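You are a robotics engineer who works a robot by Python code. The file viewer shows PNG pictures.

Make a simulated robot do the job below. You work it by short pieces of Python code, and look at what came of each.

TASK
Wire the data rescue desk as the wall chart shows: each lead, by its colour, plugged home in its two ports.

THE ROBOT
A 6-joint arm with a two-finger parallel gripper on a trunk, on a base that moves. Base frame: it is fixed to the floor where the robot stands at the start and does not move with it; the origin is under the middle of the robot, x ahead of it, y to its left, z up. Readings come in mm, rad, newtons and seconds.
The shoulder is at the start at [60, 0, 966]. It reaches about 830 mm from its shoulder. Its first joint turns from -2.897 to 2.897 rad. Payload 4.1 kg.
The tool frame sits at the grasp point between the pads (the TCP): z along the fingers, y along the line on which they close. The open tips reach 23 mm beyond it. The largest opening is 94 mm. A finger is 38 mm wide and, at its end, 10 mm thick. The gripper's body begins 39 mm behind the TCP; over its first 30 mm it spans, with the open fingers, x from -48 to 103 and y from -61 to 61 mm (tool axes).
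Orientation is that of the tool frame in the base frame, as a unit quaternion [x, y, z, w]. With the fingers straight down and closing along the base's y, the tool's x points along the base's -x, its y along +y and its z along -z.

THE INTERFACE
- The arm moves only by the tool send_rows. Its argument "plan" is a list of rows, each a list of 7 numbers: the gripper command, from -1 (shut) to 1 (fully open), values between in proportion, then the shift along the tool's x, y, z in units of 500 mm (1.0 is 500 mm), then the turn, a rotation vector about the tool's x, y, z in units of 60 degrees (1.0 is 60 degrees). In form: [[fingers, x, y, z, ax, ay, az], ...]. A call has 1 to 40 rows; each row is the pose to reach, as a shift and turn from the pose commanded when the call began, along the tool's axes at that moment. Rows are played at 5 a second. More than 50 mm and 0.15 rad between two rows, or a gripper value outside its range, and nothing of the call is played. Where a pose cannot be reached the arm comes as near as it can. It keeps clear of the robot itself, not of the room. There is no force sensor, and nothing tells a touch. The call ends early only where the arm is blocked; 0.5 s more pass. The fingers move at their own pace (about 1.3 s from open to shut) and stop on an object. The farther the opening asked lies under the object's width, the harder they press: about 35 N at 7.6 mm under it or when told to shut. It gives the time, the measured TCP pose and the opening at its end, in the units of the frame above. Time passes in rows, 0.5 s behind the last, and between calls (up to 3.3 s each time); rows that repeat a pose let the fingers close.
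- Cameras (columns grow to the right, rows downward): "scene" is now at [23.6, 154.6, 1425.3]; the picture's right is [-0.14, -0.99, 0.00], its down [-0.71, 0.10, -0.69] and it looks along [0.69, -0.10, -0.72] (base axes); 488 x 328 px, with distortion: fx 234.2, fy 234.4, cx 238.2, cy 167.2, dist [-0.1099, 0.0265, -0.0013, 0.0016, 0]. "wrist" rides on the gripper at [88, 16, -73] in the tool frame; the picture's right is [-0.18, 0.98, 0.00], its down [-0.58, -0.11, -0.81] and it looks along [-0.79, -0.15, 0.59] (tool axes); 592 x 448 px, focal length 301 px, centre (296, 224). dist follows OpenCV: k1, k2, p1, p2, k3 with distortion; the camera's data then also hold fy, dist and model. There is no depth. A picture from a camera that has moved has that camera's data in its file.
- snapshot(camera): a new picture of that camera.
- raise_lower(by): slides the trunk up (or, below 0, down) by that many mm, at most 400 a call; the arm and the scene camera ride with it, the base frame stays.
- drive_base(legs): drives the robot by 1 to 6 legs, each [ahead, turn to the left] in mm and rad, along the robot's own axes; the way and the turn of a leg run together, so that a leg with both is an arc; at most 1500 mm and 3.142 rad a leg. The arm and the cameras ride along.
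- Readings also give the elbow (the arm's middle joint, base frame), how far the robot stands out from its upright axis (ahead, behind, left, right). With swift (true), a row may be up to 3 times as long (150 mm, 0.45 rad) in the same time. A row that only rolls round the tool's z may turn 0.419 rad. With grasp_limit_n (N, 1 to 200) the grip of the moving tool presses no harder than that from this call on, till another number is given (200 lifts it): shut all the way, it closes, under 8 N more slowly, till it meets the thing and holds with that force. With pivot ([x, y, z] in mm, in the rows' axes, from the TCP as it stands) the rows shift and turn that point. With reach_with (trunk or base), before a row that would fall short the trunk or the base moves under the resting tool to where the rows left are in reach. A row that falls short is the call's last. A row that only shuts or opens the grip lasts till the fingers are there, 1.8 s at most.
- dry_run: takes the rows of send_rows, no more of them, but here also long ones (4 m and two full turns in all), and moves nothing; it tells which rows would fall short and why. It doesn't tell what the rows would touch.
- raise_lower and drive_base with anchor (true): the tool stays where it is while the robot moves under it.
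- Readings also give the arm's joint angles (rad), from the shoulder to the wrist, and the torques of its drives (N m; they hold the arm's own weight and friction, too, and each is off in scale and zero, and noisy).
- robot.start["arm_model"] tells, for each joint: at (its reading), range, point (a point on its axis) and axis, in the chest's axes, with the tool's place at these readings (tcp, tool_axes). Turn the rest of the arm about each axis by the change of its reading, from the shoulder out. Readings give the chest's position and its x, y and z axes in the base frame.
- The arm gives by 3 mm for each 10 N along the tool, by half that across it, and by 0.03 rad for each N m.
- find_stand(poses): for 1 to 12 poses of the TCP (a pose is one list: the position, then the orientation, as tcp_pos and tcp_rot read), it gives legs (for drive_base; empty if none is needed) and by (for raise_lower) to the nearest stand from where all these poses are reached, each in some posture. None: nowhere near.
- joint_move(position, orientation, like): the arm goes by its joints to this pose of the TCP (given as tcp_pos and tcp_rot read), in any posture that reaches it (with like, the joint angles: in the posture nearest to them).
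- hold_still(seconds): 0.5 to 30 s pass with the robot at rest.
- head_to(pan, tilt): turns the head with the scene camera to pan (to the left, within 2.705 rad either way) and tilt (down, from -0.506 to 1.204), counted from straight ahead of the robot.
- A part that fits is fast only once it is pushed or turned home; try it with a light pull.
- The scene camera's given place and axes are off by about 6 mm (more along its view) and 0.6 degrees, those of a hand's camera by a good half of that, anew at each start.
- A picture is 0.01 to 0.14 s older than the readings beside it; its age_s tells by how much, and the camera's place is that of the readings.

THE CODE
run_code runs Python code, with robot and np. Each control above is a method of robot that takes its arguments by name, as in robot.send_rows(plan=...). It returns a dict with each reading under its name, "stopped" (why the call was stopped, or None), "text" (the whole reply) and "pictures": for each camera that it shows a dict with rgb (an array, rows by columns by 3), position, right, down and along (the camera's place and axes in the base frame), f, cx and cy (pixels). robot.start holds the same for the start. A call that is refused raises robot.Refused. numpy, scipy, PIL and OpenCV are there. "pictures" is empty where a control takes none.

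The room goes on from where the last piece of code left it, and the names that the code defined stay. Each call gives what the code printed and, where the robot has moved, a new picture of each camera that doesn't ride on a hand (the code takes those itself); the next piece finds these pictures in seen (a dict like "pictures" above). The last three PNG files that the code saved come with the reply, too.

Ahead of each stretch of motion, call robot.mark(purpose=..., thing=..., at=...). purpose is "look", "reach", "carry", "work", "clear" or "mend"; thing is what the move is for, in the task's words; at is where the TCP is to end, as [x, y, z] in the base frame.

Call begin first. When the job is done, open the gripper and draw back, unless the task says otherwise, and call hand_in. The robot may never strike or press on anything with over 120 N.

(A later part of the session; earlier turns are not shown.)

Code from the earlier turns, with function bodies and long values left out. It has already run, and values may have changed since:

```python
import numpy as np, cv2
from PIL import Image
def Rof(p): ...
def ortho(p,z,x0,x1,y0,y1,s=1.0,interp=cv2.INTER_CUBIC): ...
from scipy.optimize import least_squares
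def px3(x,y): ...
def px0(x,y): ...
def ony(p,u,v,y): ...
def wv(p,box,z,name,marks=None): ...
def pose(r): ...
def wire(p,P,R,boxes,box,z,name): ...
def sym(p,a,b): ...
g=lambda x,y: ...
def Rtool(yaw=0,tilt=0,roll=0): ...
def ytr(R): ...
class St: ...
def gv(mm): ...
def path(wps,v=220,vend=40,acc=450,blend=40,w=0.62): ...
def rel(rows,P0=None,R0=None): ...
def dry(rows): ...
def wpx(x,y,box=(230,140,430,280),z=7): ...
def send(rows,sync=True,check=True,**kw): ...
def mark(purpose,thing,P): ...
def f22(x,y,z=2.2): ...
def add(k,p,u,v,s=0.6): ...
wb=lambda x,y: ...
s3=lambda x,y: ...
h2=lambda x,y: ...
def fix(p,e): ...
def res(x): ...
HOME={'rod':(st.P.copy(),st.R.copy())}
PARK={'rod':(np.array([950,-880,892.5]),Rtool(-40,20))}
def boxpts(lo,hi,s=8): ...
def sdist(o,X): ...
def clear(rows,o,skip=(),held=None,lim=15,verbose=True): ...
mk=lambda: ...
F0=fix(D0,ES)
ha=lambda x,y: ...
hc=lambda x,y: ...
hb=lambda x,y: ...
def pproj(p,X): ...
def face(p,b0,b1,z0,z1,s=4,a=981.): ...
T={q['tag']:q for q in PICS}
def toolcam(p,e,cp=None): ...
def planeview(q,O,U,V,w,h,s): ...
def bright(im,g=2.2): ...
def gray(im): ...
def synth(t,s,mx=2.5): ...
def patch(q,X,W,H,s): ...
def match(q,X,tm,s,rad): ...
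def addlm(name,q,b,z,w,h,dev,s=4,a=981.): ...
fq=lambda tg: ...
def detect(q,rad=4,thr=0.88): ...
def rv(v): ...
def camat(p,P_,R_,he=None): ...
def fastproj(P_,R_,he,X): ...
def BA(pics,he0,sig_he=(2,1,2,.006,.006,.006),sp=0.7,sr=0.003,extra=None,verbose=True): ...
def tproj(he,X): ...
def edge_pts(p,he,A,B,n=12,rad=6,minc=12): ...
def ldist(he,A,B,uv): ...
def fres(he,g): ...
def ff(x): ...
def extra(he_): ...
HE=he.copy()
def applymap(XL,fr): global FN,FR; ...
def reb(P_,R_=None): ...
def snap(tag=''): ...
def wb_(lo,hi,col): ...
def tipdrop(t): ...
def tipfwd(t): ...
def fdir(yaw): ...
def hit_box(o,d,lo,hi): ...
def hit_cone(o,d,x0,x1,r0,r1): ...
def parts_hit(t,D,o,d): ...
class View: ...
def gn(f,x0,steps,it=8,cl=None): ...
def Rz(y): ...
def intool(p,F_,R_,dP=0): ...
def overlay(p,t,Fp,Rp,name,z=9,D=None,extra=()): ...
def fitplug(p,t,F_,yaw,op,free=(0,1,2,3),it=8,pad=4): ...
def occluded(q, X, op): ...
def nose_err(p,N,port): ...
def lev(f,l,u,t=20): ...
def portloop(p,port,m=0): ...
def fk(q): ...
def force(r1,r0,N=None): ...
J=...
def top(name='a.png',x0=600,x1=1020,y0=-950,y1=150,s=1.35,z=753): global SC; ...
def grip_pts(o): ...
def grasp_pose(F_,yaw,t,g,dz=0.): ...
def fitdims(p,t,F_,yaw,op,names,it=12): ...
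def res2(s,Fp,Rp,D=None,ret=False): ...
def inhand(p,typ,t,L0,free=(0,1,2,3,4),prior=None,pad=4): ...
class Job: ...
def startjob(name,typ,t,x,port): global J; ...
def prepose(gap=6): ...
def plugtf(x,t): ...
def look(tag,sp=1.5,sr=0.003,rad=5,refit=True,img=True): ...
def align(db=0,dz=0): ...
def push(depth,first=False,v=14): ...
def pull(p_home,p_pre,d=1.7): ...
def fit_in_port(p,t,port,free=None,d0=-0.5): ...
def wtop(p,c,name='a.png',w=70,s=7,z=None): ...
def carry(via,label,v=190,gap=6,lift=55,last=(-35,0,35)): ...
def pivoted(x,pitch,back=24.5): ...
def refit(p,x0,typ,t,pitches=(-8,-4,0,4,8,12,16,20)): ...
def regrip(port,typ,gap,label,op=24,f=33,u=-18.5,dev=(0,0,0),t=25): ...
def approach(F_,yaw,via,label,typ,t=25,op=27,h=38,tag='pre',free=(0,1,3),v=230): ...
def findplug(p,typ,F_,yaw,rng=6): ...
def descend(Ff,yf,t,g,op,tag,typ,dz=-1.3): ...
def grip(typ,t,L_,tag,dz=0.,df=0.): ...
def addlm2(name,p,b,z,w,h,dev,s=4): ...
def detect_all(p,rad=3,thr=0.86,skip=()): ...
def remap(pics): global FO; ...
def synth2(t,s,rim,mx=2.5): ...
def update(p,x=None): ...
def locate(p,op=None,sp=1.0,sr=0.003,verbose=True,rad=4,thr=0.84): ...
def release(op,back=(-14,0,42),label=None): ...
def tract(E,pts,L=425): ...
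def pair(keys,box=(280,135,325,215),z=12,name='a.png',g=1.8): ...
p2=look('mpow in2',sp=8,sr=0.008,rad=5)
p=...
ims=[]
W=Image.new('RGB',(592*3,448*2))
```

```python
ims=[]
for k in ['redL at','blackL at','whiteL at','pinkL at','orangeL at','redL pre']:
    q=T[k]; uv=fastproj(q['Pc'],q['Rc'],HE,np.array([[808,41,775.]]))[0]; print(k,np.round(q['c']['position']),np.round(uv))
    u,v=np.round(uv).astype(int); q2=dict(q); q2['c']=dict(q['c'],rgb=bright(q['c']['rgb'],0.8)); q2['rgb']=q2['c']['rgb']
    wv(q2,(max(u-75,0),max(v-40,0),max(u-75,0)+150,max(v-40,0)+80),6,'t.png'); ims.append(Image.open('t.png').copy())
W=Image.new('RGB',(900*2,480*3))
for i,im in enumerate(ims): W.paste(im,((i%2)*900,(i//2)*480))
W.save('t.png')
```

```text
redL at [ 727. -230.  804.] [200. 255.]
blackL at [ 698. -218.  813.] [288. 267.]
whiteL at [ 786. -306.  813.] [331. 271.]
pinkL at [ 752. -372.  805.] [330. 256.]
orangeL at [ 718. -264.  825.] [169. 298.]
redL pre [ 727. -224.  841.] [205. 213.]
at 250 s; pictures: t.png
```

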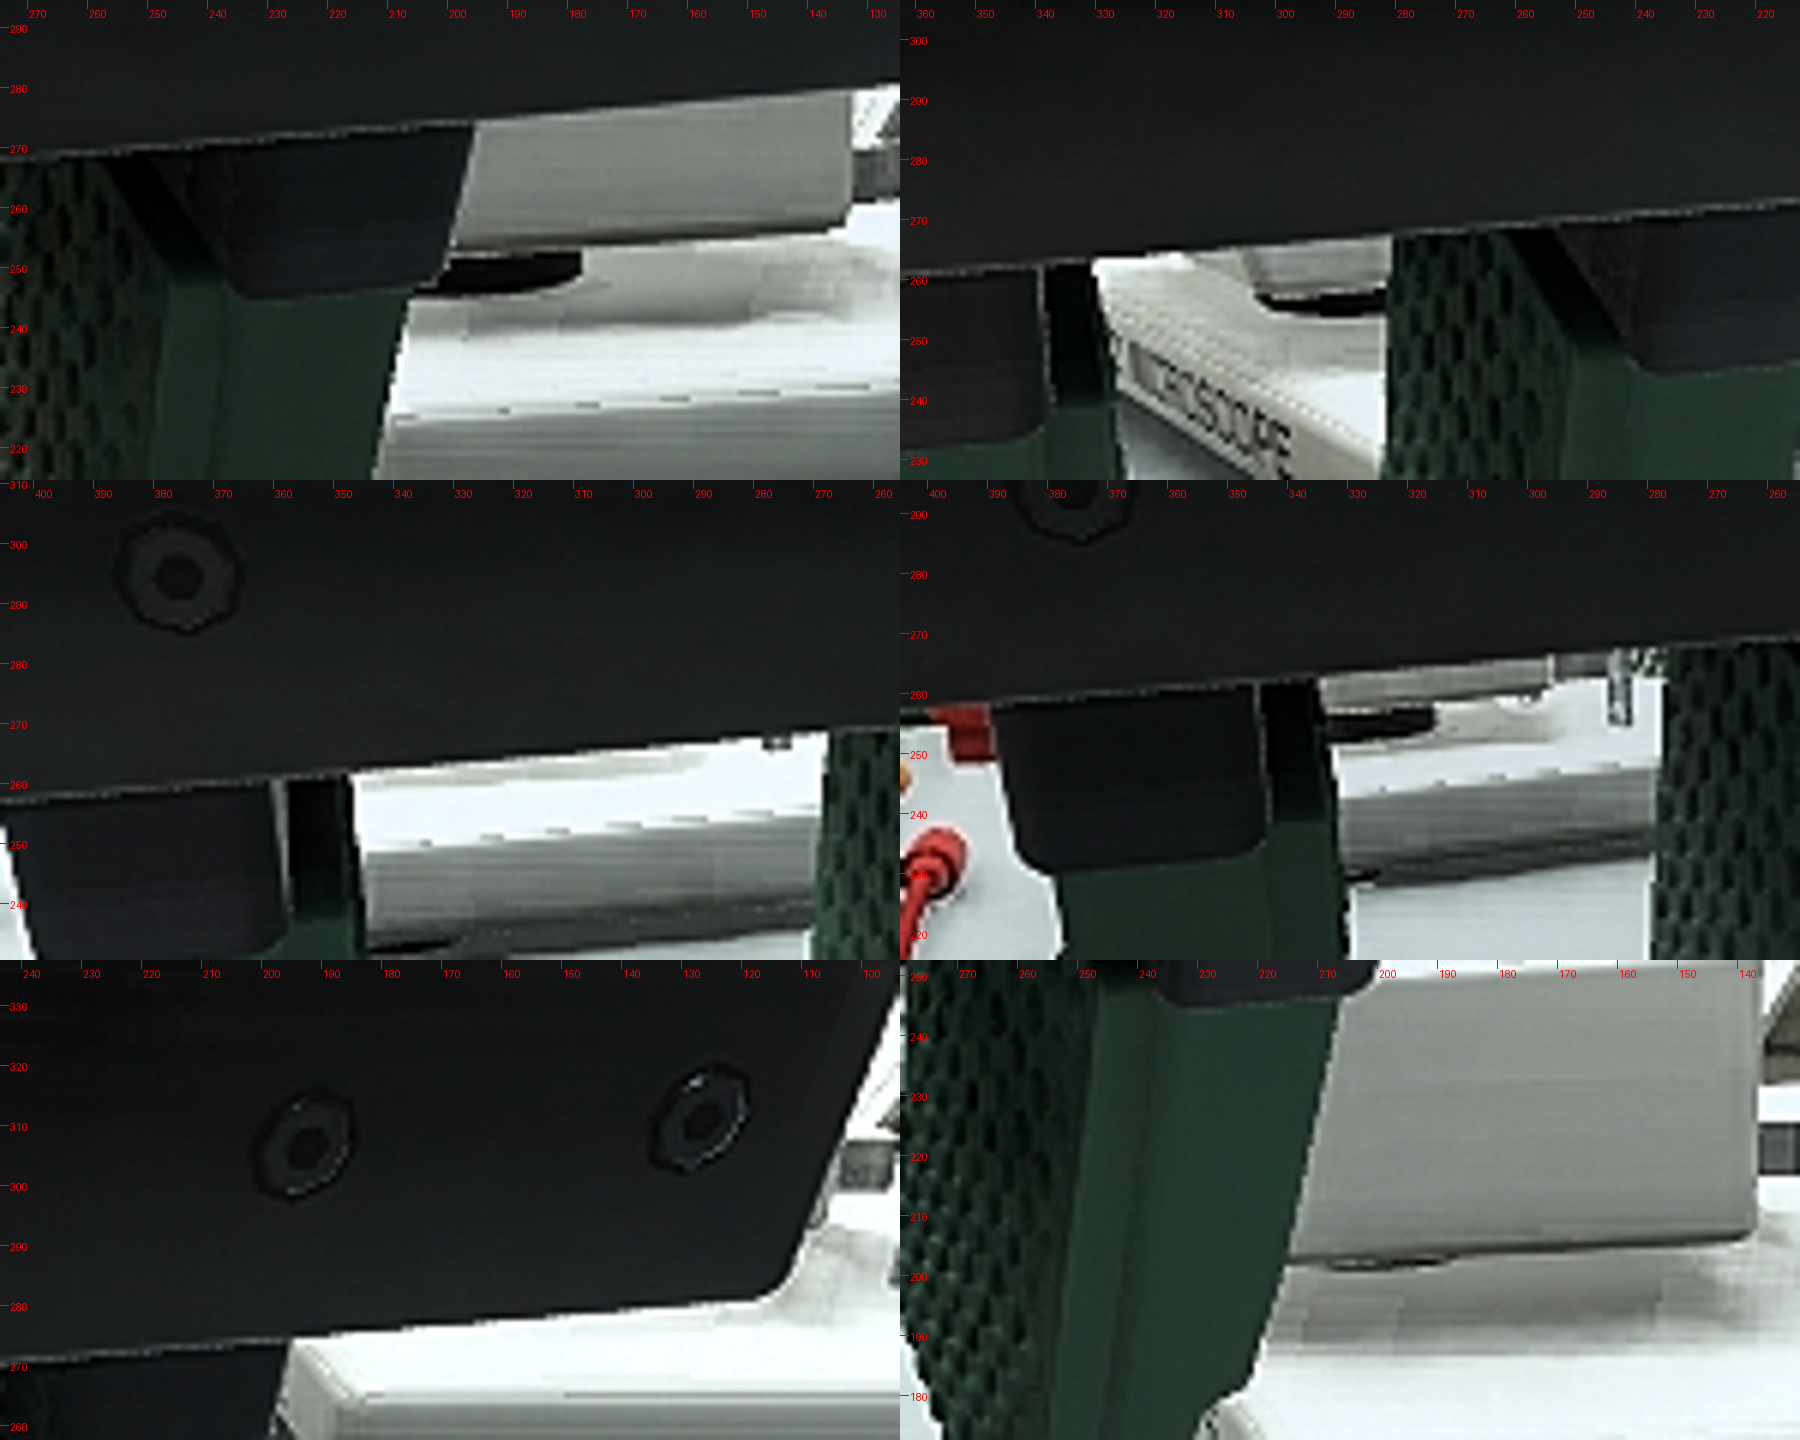

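```python
def ray(q,u,v):
    c=q['c']; d=Rof(c)@np.array([(u-296)/301.3,(v-224)/301.3,1]); return c['position'],d/np.linalg.norm(d)
obs=[('redL at',178,249,+1),('blackL at',303,257,-1),('pinkL at',315.5,255,+1)]
def fr(x):
    r_=[]
    for k,u,v,s in obs:
        o,d=ray(T[k],u,v); n=np.array([d[1],-d[0]]); n/=np.linalg.norm(n); r_.append((o[:2]-x[:2])@n-s*x[2])
    r_.append((x[1]-41)*0.5); return r_
s=least_squares(fr,[808,41,20]); print(s.x,s.fun)
for k,u,v in [('redL at',196,245.5),('redL pre',201,201),('blackL at',287,253.5)]:
    o,d=ray(T[k],u,v); print(k,o+d*(770-o[2])/d[2], o+d*(772-o[2])/d[2])
for k,u,v in [('redL at',133.5,258),('redL pre',137,207),('blackL at',301,258.5)]:
    o,d=ray(T[k],u,v); print('corner',k,o+d*(-5-o[1])/d[1])
```

```text
[810.66  41.3   16.57] [-0.42 -0.01  0.41  0.15]
redL at [803.44  14.61 770.  ] [798.96   0.29 772.  ]
redL pre [804.38  19.62 770.  ] [802.21  12.81 772.  ]
blackL at [792.14   2.39 770.  ] [787.72  -7.91 772.  ]
corner redL at [843.36  -5.   778.69]
corner redL pre [844.8   -5.   778.16]
corner blackL at [777.64  -5.   776.65]
at 250 s; pictures: none, as the robot has not moved
```

```python
Fy,yy,c=findplug(T['redL pre'],'b',(661,-19),-90)
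p=approach(Fy[:2],yy,[((865,-270,925),-12),((690,-40,880),-80)],'yellow lead',"b",t=14,op=20,h=34,tag='yellowR pre')
Ff,yf,c=findplug(p,'b',Fy[:2],yy)
```

```text
plug [661.6  -22.59 755.15] yaw -90.7 cost 2.34
near: {}
t 254.0 rows 16 meas [661.92   3.71 811.  ] err [0.02 0.88 0.63] ytr [-90.88  14.13  -0.1 ] rot err [-0.13  0.11 -0.21] open 19.9
plug [661.36 -21.36 755.15] yaw -90.2 cost 0.76
at 254 s; pictures: scene, c.png, a.png, b.png
```

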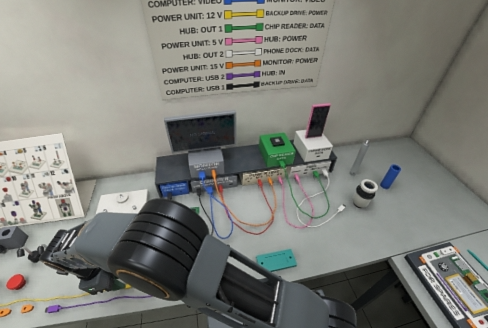

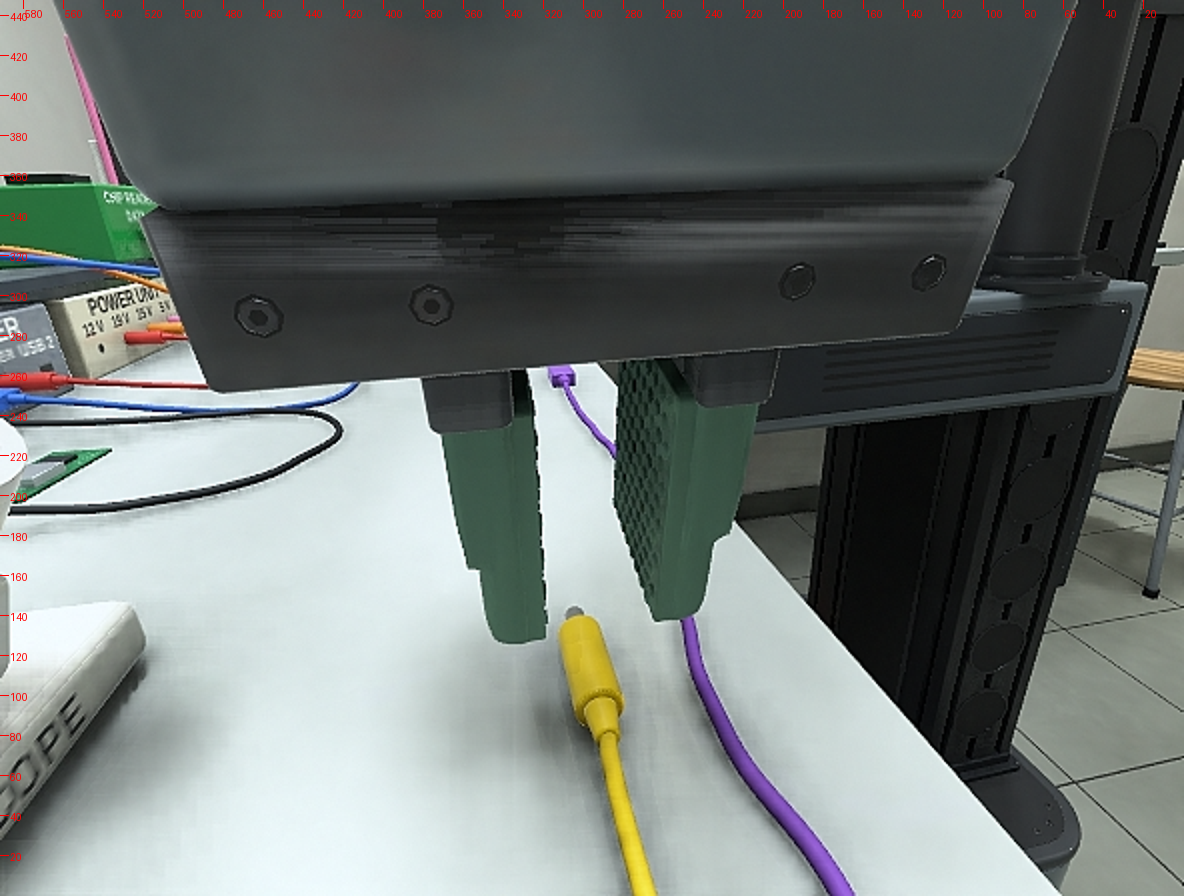

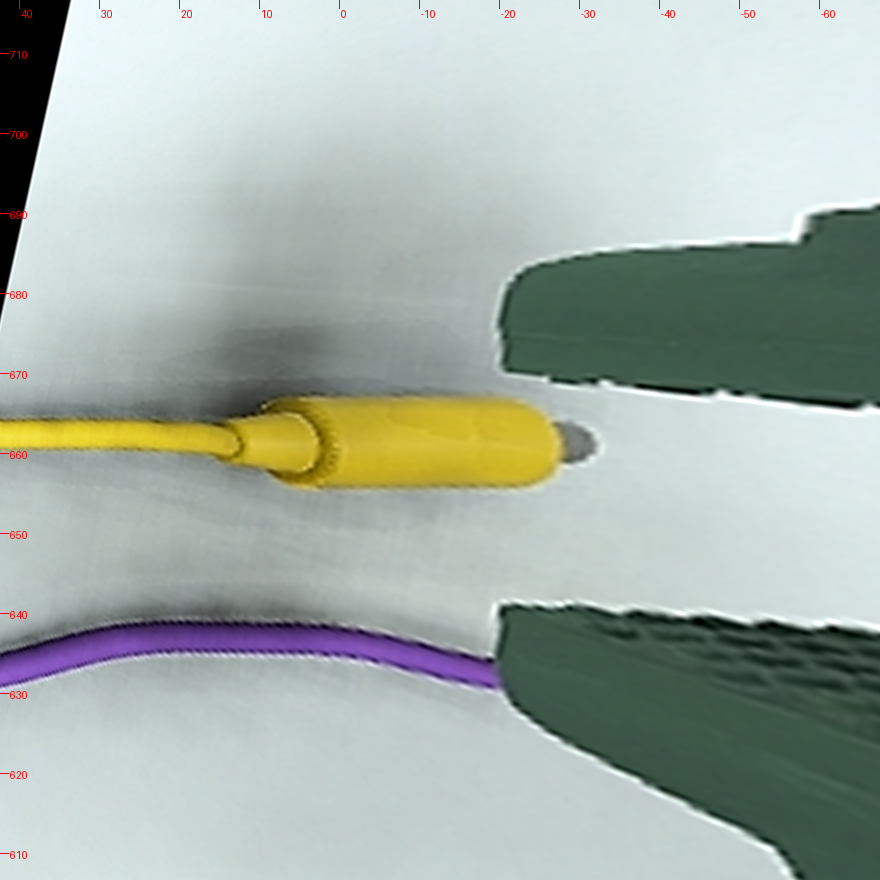

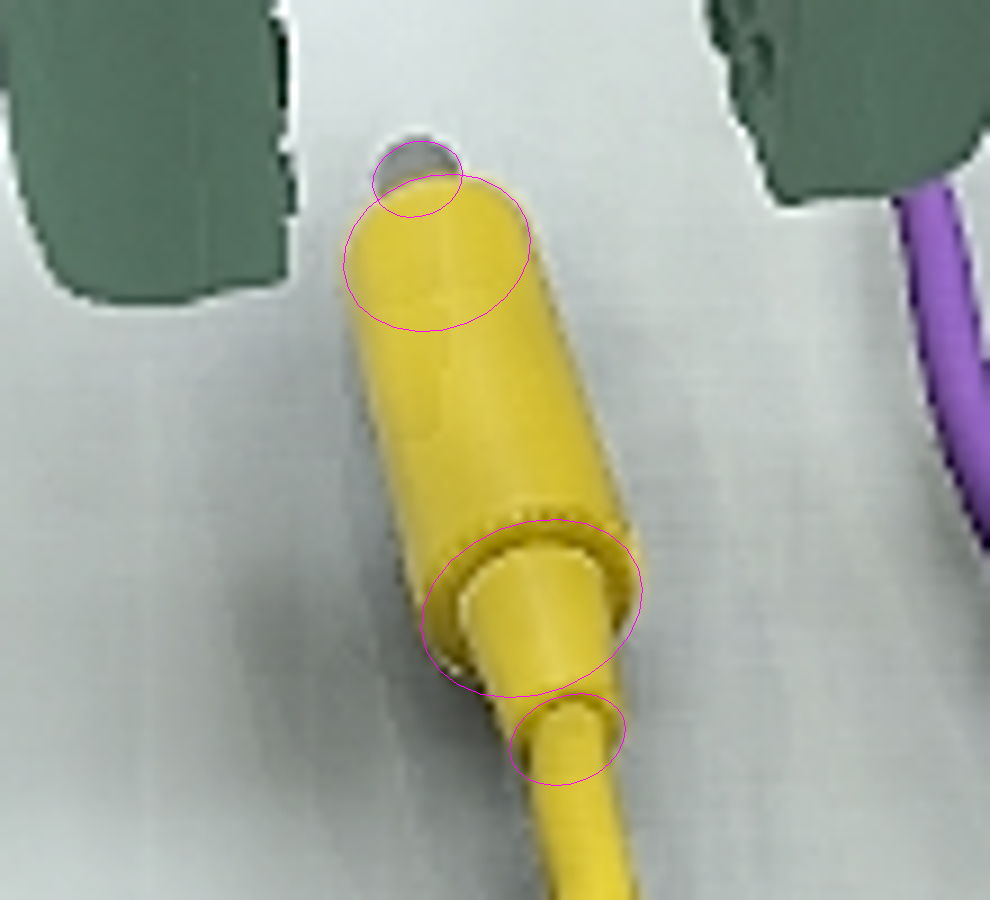

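```python
L_,dy=descend(Ff+[0.4,0,0],yf,14,3.4,20,'yellowR at','b',dz=-0.9)
if 2.4<L_[0]-tipfwd(14)<5.5 and abs(L_[1])<2.5 and abs(dy)<2:
    Image.open('a.png').save('b.png'); x=grip('b',14,L_,'yellowR grip')
```

```text
t 255.1 rows 3 meas [664.     6.38 777.7 ] err [2.16 0.93 2.23] ytr [-90.23  13.73  -0.04] rot err [ 0.27  0.04 -0.06] open 19.9
F [ 0.09 -0.01 -0.79]
in hand by size [ 25.9   -0.76 -21.66] by touch [ 25.91  -0.76 -21.67] g 2.49 dyaw -0.45 cost 0.96
t 256.0 rows 1 meas [663.64   5.97 777.1 ] err [2.57 0.52 1.63] ytr [-90.14  13.74  -0.05] rot err [0.26 0.05 0.04] open 9.7
F [-0.27 -0.16  0.87]
fit [ 27.05  -0.04 -21.67  -0.02   0.  ] c 1.87
at 256 s; pictures: scene, b.png, a.png
```

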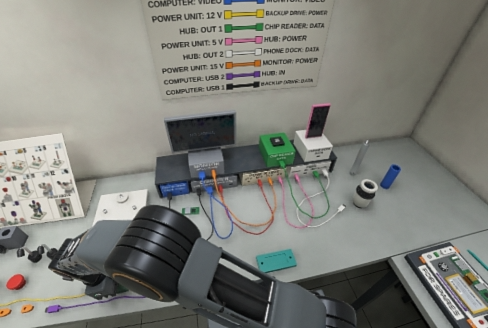

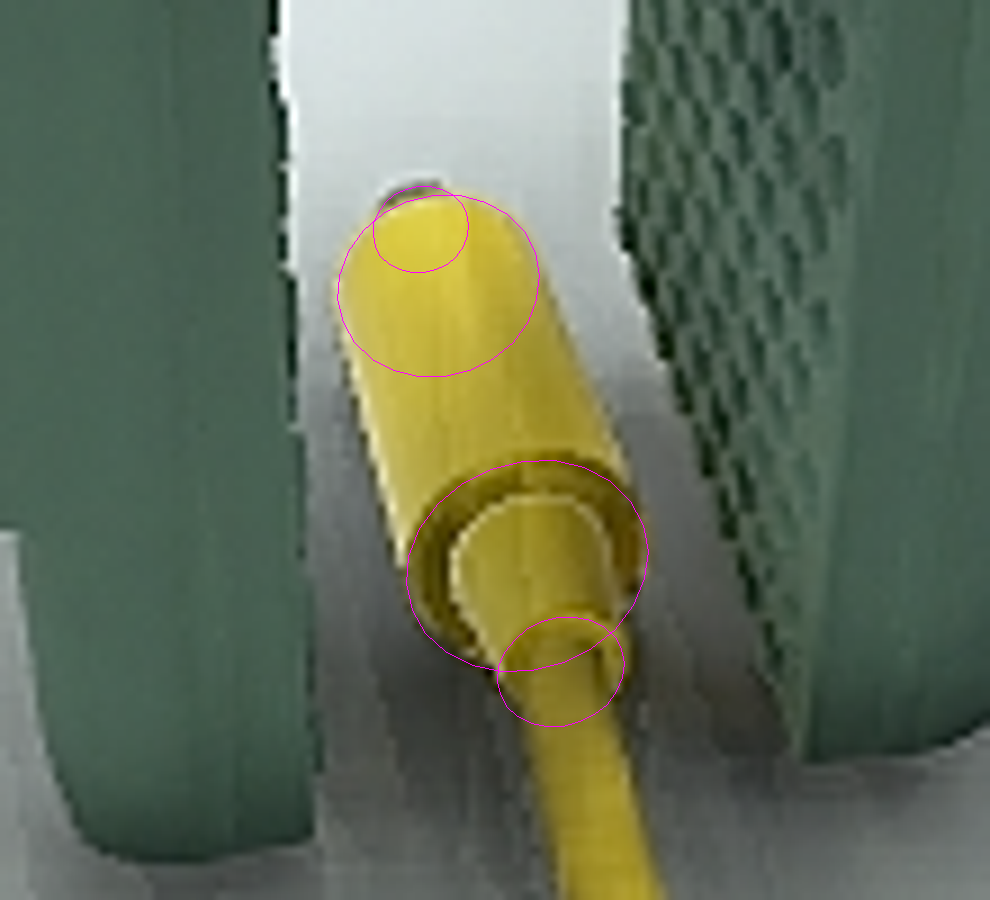

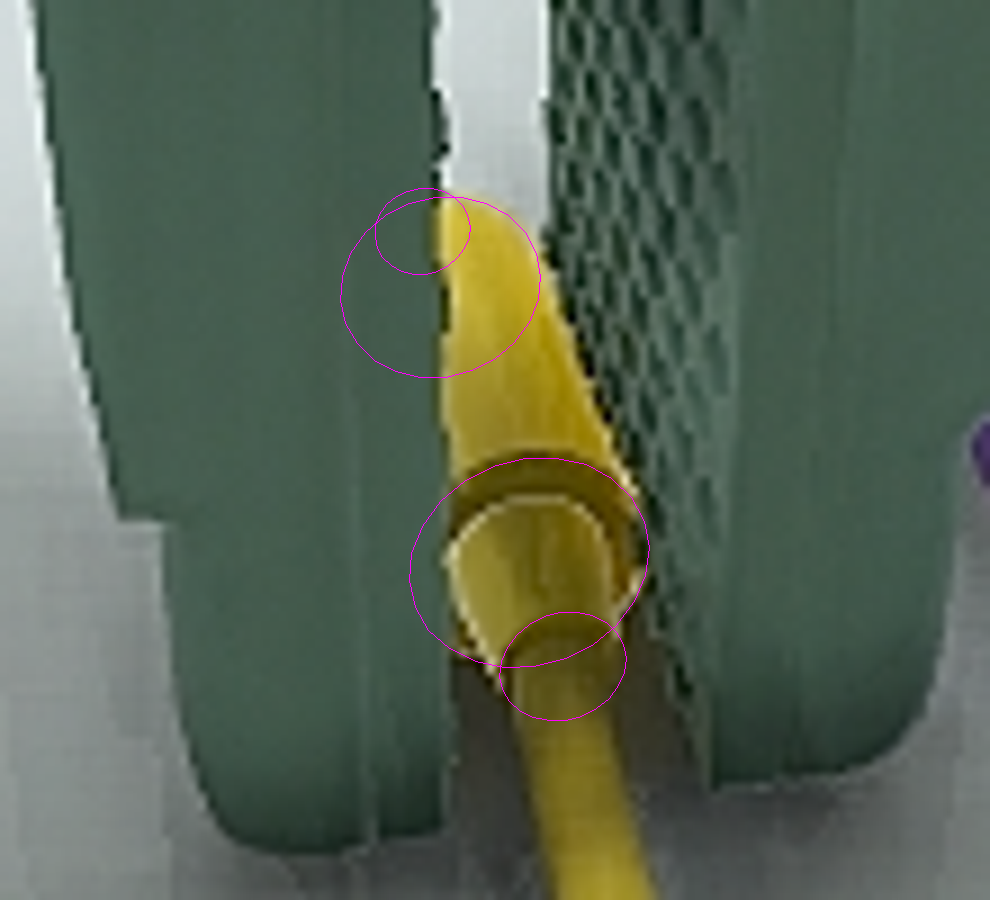

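```python
tract((662,460),[(661,13),(676,-200),(712,-425),(860,-445),(940,-435)],L=430)
startjob('yellow','b',14,[26.8,0.0,-21.67,0,0],'12V')
p=carry([((676,-210,850),-88),((715,-440,880),-68),((862,-445,878),-8)],'yellow lead to POWER UNIT 12 V',lift=40,last=(-30,0,42),v=190)
top('c.png',560,1020,-620,400,1.4)
```

```text
(array([ 676., -200.]), array([665., 230.]), 91)
(array([ 712., -425.]), array([678.,   4.]), 95)
(array([ 860., -445.]), array([692., -49.]), 113)
(array([ 940., -435.]), array([706., -74.]), 123)
near: {('fing', 'table'): (4.2, 1), ('bump', 'rack'): (9.2, 27)}
t 261.9 rows 27 meas [ 937.65 -433.11  792.1 ] err [0.25 1.84 0.56] ytr [-0.23 14.09  0.01] rot err [ 0.01 -0.09 -0.23] open 9.7
located 12V pre 8 rms 0.14 dev [0.02 0.15 0.42] [-0.02 -0.01 -0.15]
in hand [ 26.8   -1.69 -22.49  -3.42  -2.12] c 1.23
nose-port [-5.68 -0.24 -0.38] +- [0.11 0.09 0.05] body gap 12.78 ytr [-0.15 14.01 -0.02]
at 262 s; pictures: scene, a.png, b.png, c.png
```

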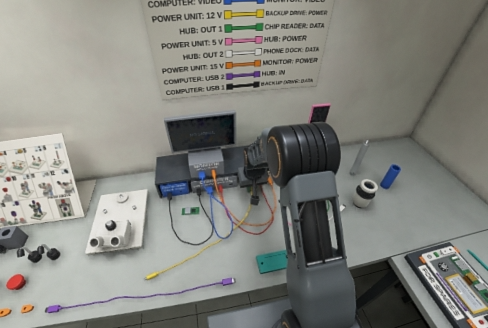

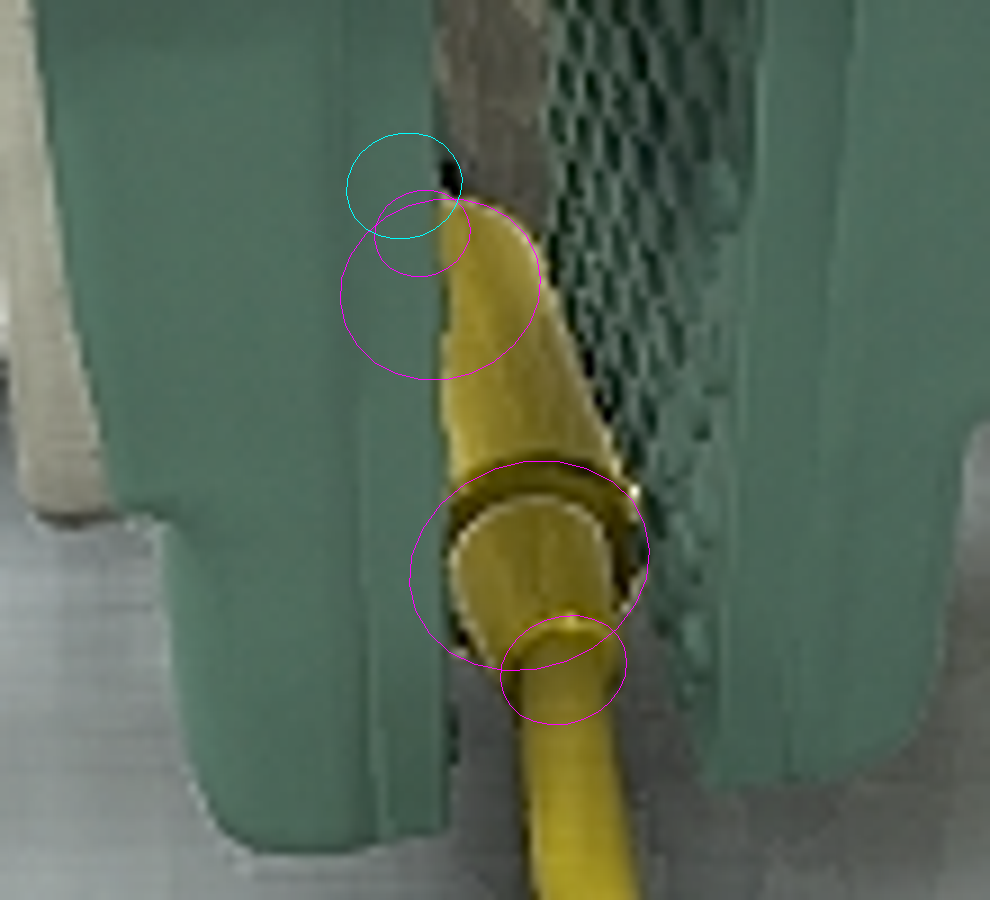

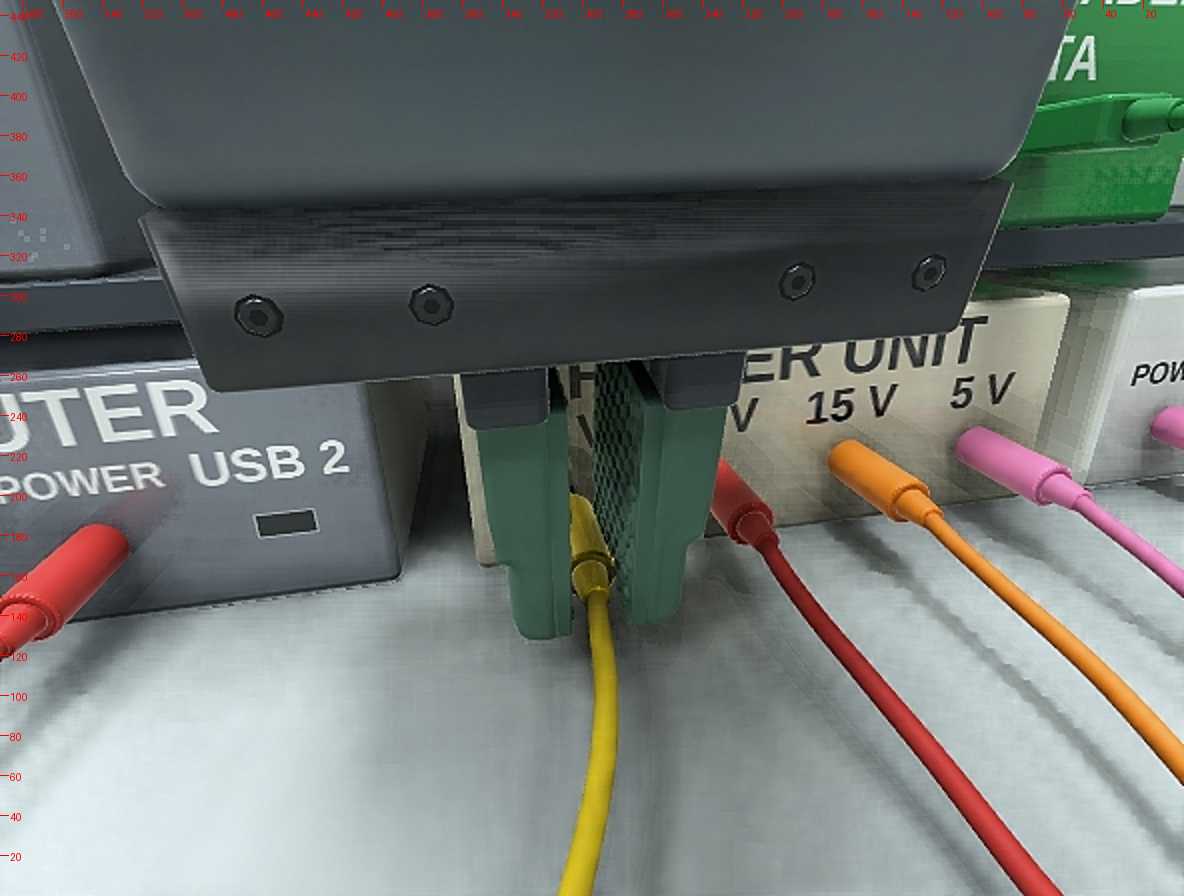

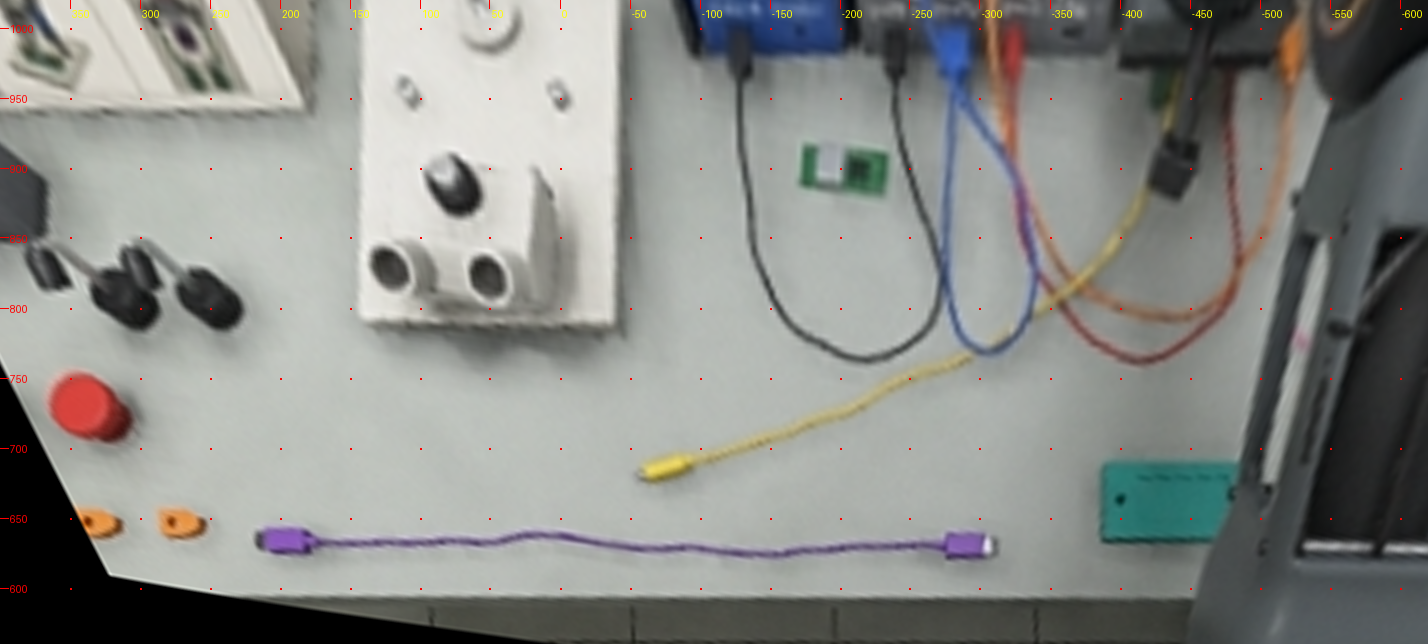

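```python
update(p,[26.9,-0.05,-21.6,0,0]); align(dz=-0.15); push(8,True); p1=look('12V in1',sp=4,sr=0.006,rad=5)
```

```text
nose-port [-5.58 -0.29 -0.31] [0.11 0.09 0.05]
t 263.2 rows 5 meas [ 949.44 -433.55  791.6 ] err [-1.54  1.1  -0.1 ] ytr [-0.35 13.52  0.12] rot err [ 0.12  0.48 -0.35] open 9.8
cmd depth 8 F [ 8.26 -0.29 -1.66]
located 12V in1 10 rms 0.12 dev [-3.45  0.1   1.03] [ 0.02  0.49 -0.11]
in hand [ 26.9   -0.52 -21.06  -1.2    1.19] c 1.61
nose-port [ 4.34 -0.01  0.17] +- [0.06 0.05 0.04] body gap 2.76 ytr [-0.11 13.51  0.02]
at 263 s; pictures: scene, b.png, a.png
```

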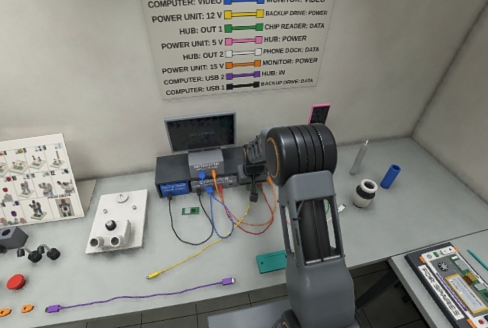

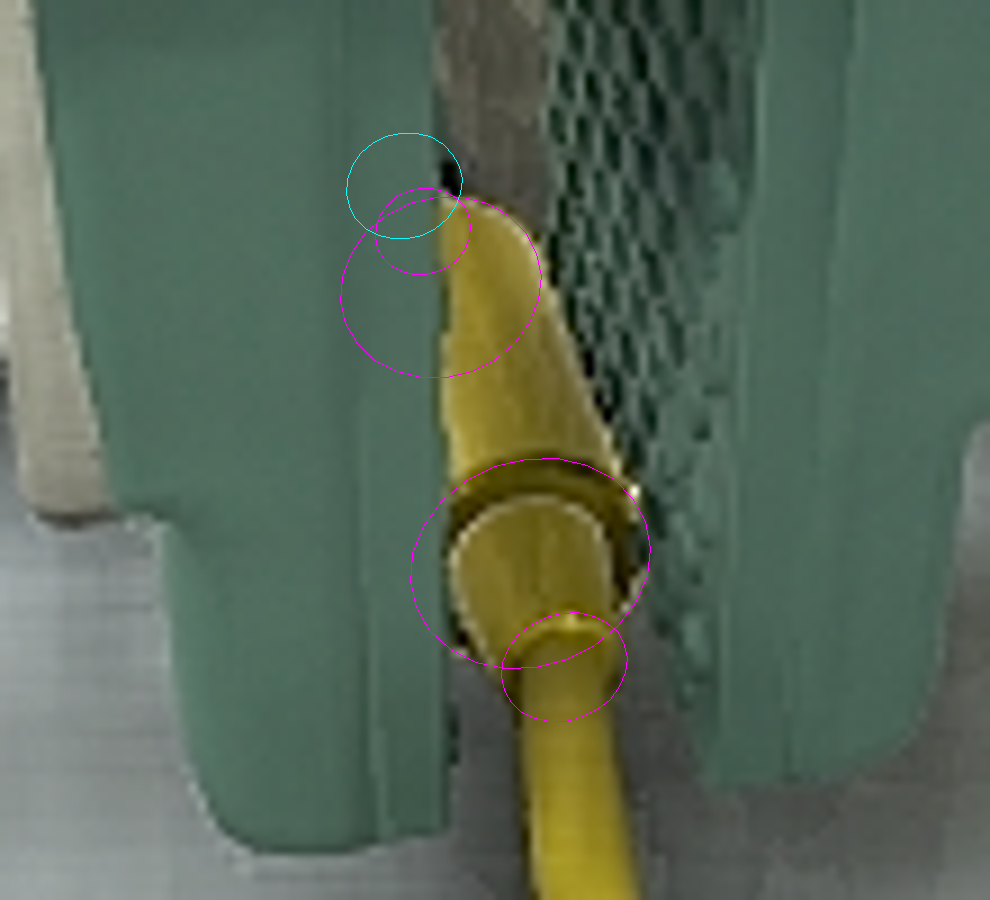

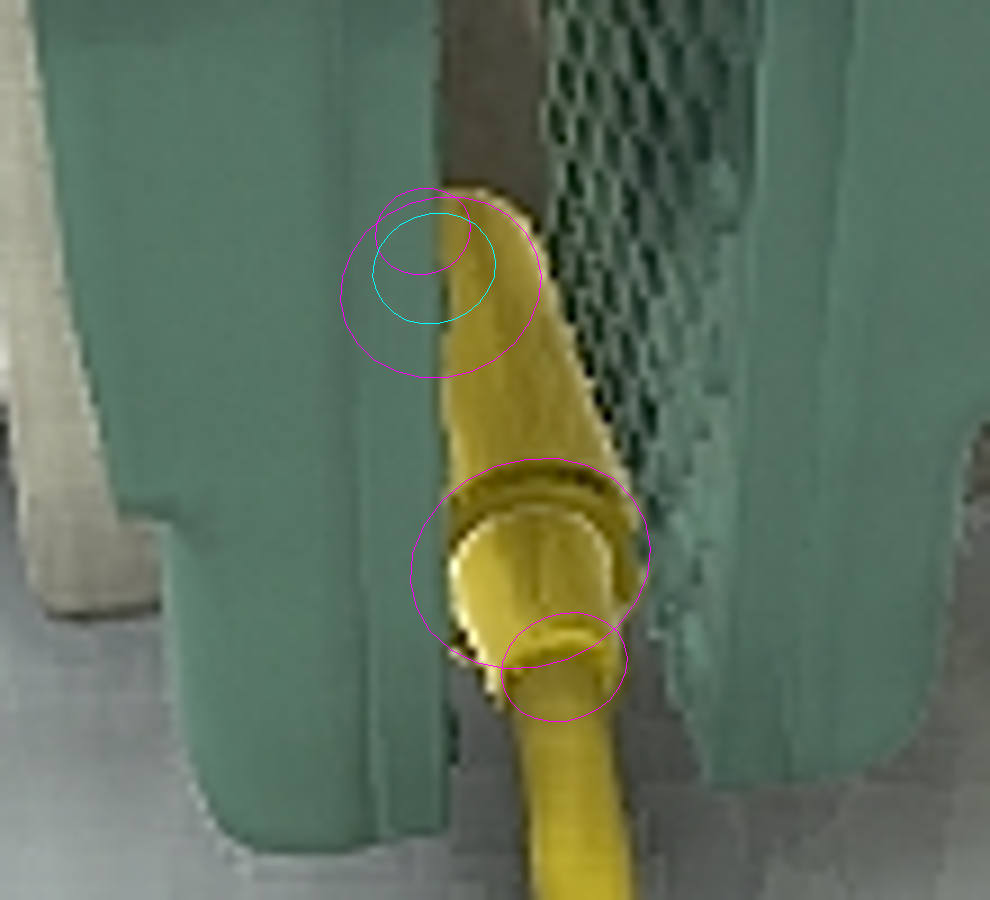

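```python
J.Pal[2]+=0.3; push(15.5); p2=look('12V in2',sp=8,sr=0.008,rad=5)
if J.err[0]>5.6:
    Fp,mv=pull(p2,J.pre,d=2.2)
    if mv<1.2:
        p=release(22); wv(p,(200,40,420,260),5,'b.png'); top('c.png',560,1020,-620,240,1.6)
```

```text
t 263.9 rows 3 meas [ 949.76 -433.56  793.3 ] err [-8.72  1.1   1.3 ] ytr [-0.38 12.57  0.04] rot err [ 0.05  1.43 -0.38] open 9.8
cmd depth 15.5 F [21.3  -0.47 -1.74]
located 12V in2 10 rms 0.13 dev [-9.64  0.1   1.05] [ 0.07  1.36 -0.08]
in hand [ 26.9   -0.44 -21.05  -0.95   1.7 ] c 1.35
nose-port [ 5.31  0.03 -0.02] +- [0.06 0.05 0.04] body gap 1.79 ytr [-0.08 12.64  0.07]
at 264 s; pictures: scene, a.png
```

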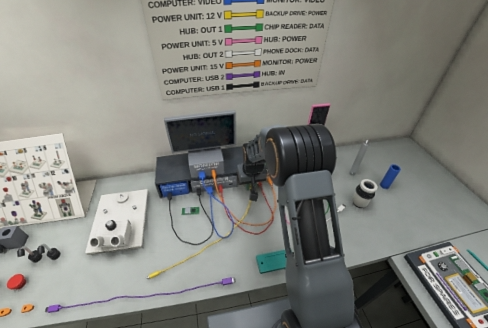

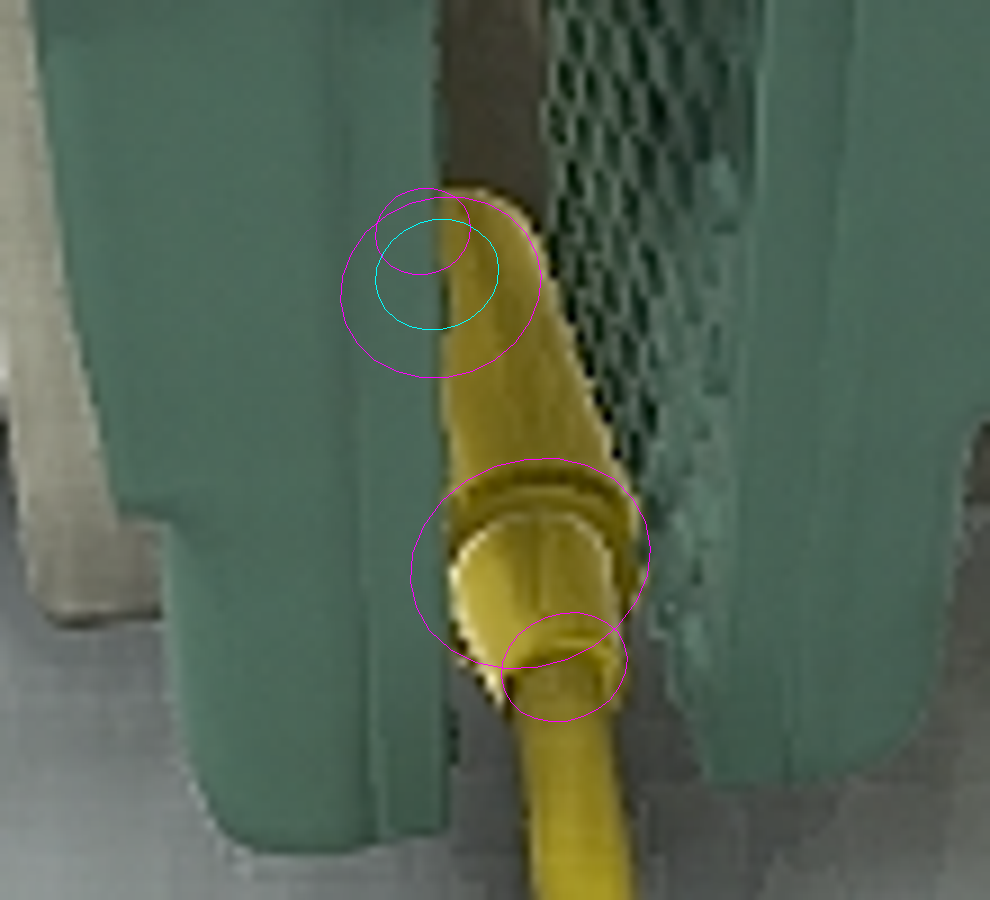

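```python
for k,port in [('19V in2','19V'),('cpow in2','cpow'),('15V in2','15V'),('mpow in2','mpow'),('12V in1','12V'),('12V in2','12V'),('19V in1','19V'),('15V in1','15V'),('hpow in2','hpow'),('5V in3','5V')]:
    q=T[k]; print(k,fit_in_port(q,'b',port)[:3],np.round(q['Pt'],2),np.round(ytr(q['Rt']),2))
```

```text
19V in2 ('gap 1.02 lat -0.71', 'yaw -1.8 pitch -0.6', 'c 0.77') [ 949.57 -475.39  793.18] [-0.17 14.62 -0.03]
cpow in2 ('gap -1.52 lat -0.14', 'yaw -0.2 pitch 2.4', 'c 0.90') [ 946.26 -324.42  793.89] [ 0.03 23.69 -0.14]
15V in2 ('gap 1.02 lat -0.61', 'yaw -1.1 pitch -0.7', 'c 1.23') [ 946.85 -516.72  794.69] [ 0.24 23.48  0.22]
mpow in2 ('gap 0.90 lat -1.13', 'yaw -1.6 pitch -1.6', 'c 0.78') [ 948.48 -304.61  874.7 ] [ 0.31 11.75 -0.21]
12V in1 ('gap 2.22 lat -0.88', 'yaw -1.8 pitch -0.0', 'c 1.55') [ 947.52 -434.55  792.73] [-0.11 13.51  0.02]
12V in2 ('gap 1.16 lat -0.71', 'yaw -1.5 pitch -0.1', 'c 1.32') [ 948.83 -434.55  793.05] [-0.08 12.64  0.07]
19V in1 ('gap 1.38 lat -0.75', 'yaw -1.9 pitch -0.4', 'c 0.85') [ 948.73 -475.42  792.95] [-0.12 15.57 -0.09]
15V in1 ('gap 2.05 lat -0.53', 'yaw -0.9 pitch -1.0', 'c 1.09') [ 945.37 -516.64  794.81] [ 0.26 24.21  0.11]
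hpow in2 ('gap 3.33 lat -1.44', 'yaw -4.1 pitch 0.8', 'c 0.73') [ 950.49 -626.01  794.68] [-0.21 14.89  0.01]
5V in3 ('gap -1.38 lat -0.65', 'yaw -0.9 pitch 1.7', 'c 0.96') [ 947.27 -557.65  794.78] [-0.04 24.16  0.38]
at 264 s; pictures: none, as the robot has not moved
```

```python
Fp,mv=pull(p2,J.pre,d=2.2)
if mv<1.2:
    p=release(22); wv(p,(200,40,420,260),5,'b.png'); top('c.png',560,1020,-620,240,1.6)
```

```text
t 264.7 rows 2 meas [ 949.78 -435.04  792.3 ] err [ 3.16 -0.39  0.3 ] ytr [-0.22 14.22  0.11] rot err [ 0.1  -0.22 -0.22] open 9.7
located 12V pull 10 rms 0.12 dev [1.57 0.06 0.24] [ 0.03 -0.11 -0.08]
pull F [-5.15 -0.86  1.73] moved back 0.65
t 265.7 rows 1 meas [ 946.83 -434.99  794.  ] err [ 0.22 -0.33  2.  ] ytr [-0.23 14.32 -0.03] rot err [-0.03 -0.32 -0.23] open 21.9
t 266.8 rows 3 meas [ 931.75 -434.89  834.5 ] err [-0.86 -0.24  0.5 ] ytr [-0.23 14.32 -0.03] rot err [-0.03 -0.32 -0.23] open 21.9
located 12V out 15 rms 0.11 dev [-1.89 -0.48  0.92] [ 0.02 -0.03 -0.11]
seat ('gap 0.80 lat -0.14', 'yaw -0.3 pitch 3.8', 'c 0.95')
at 267 s; pictures: scene, a.png, b.png, c.png
```

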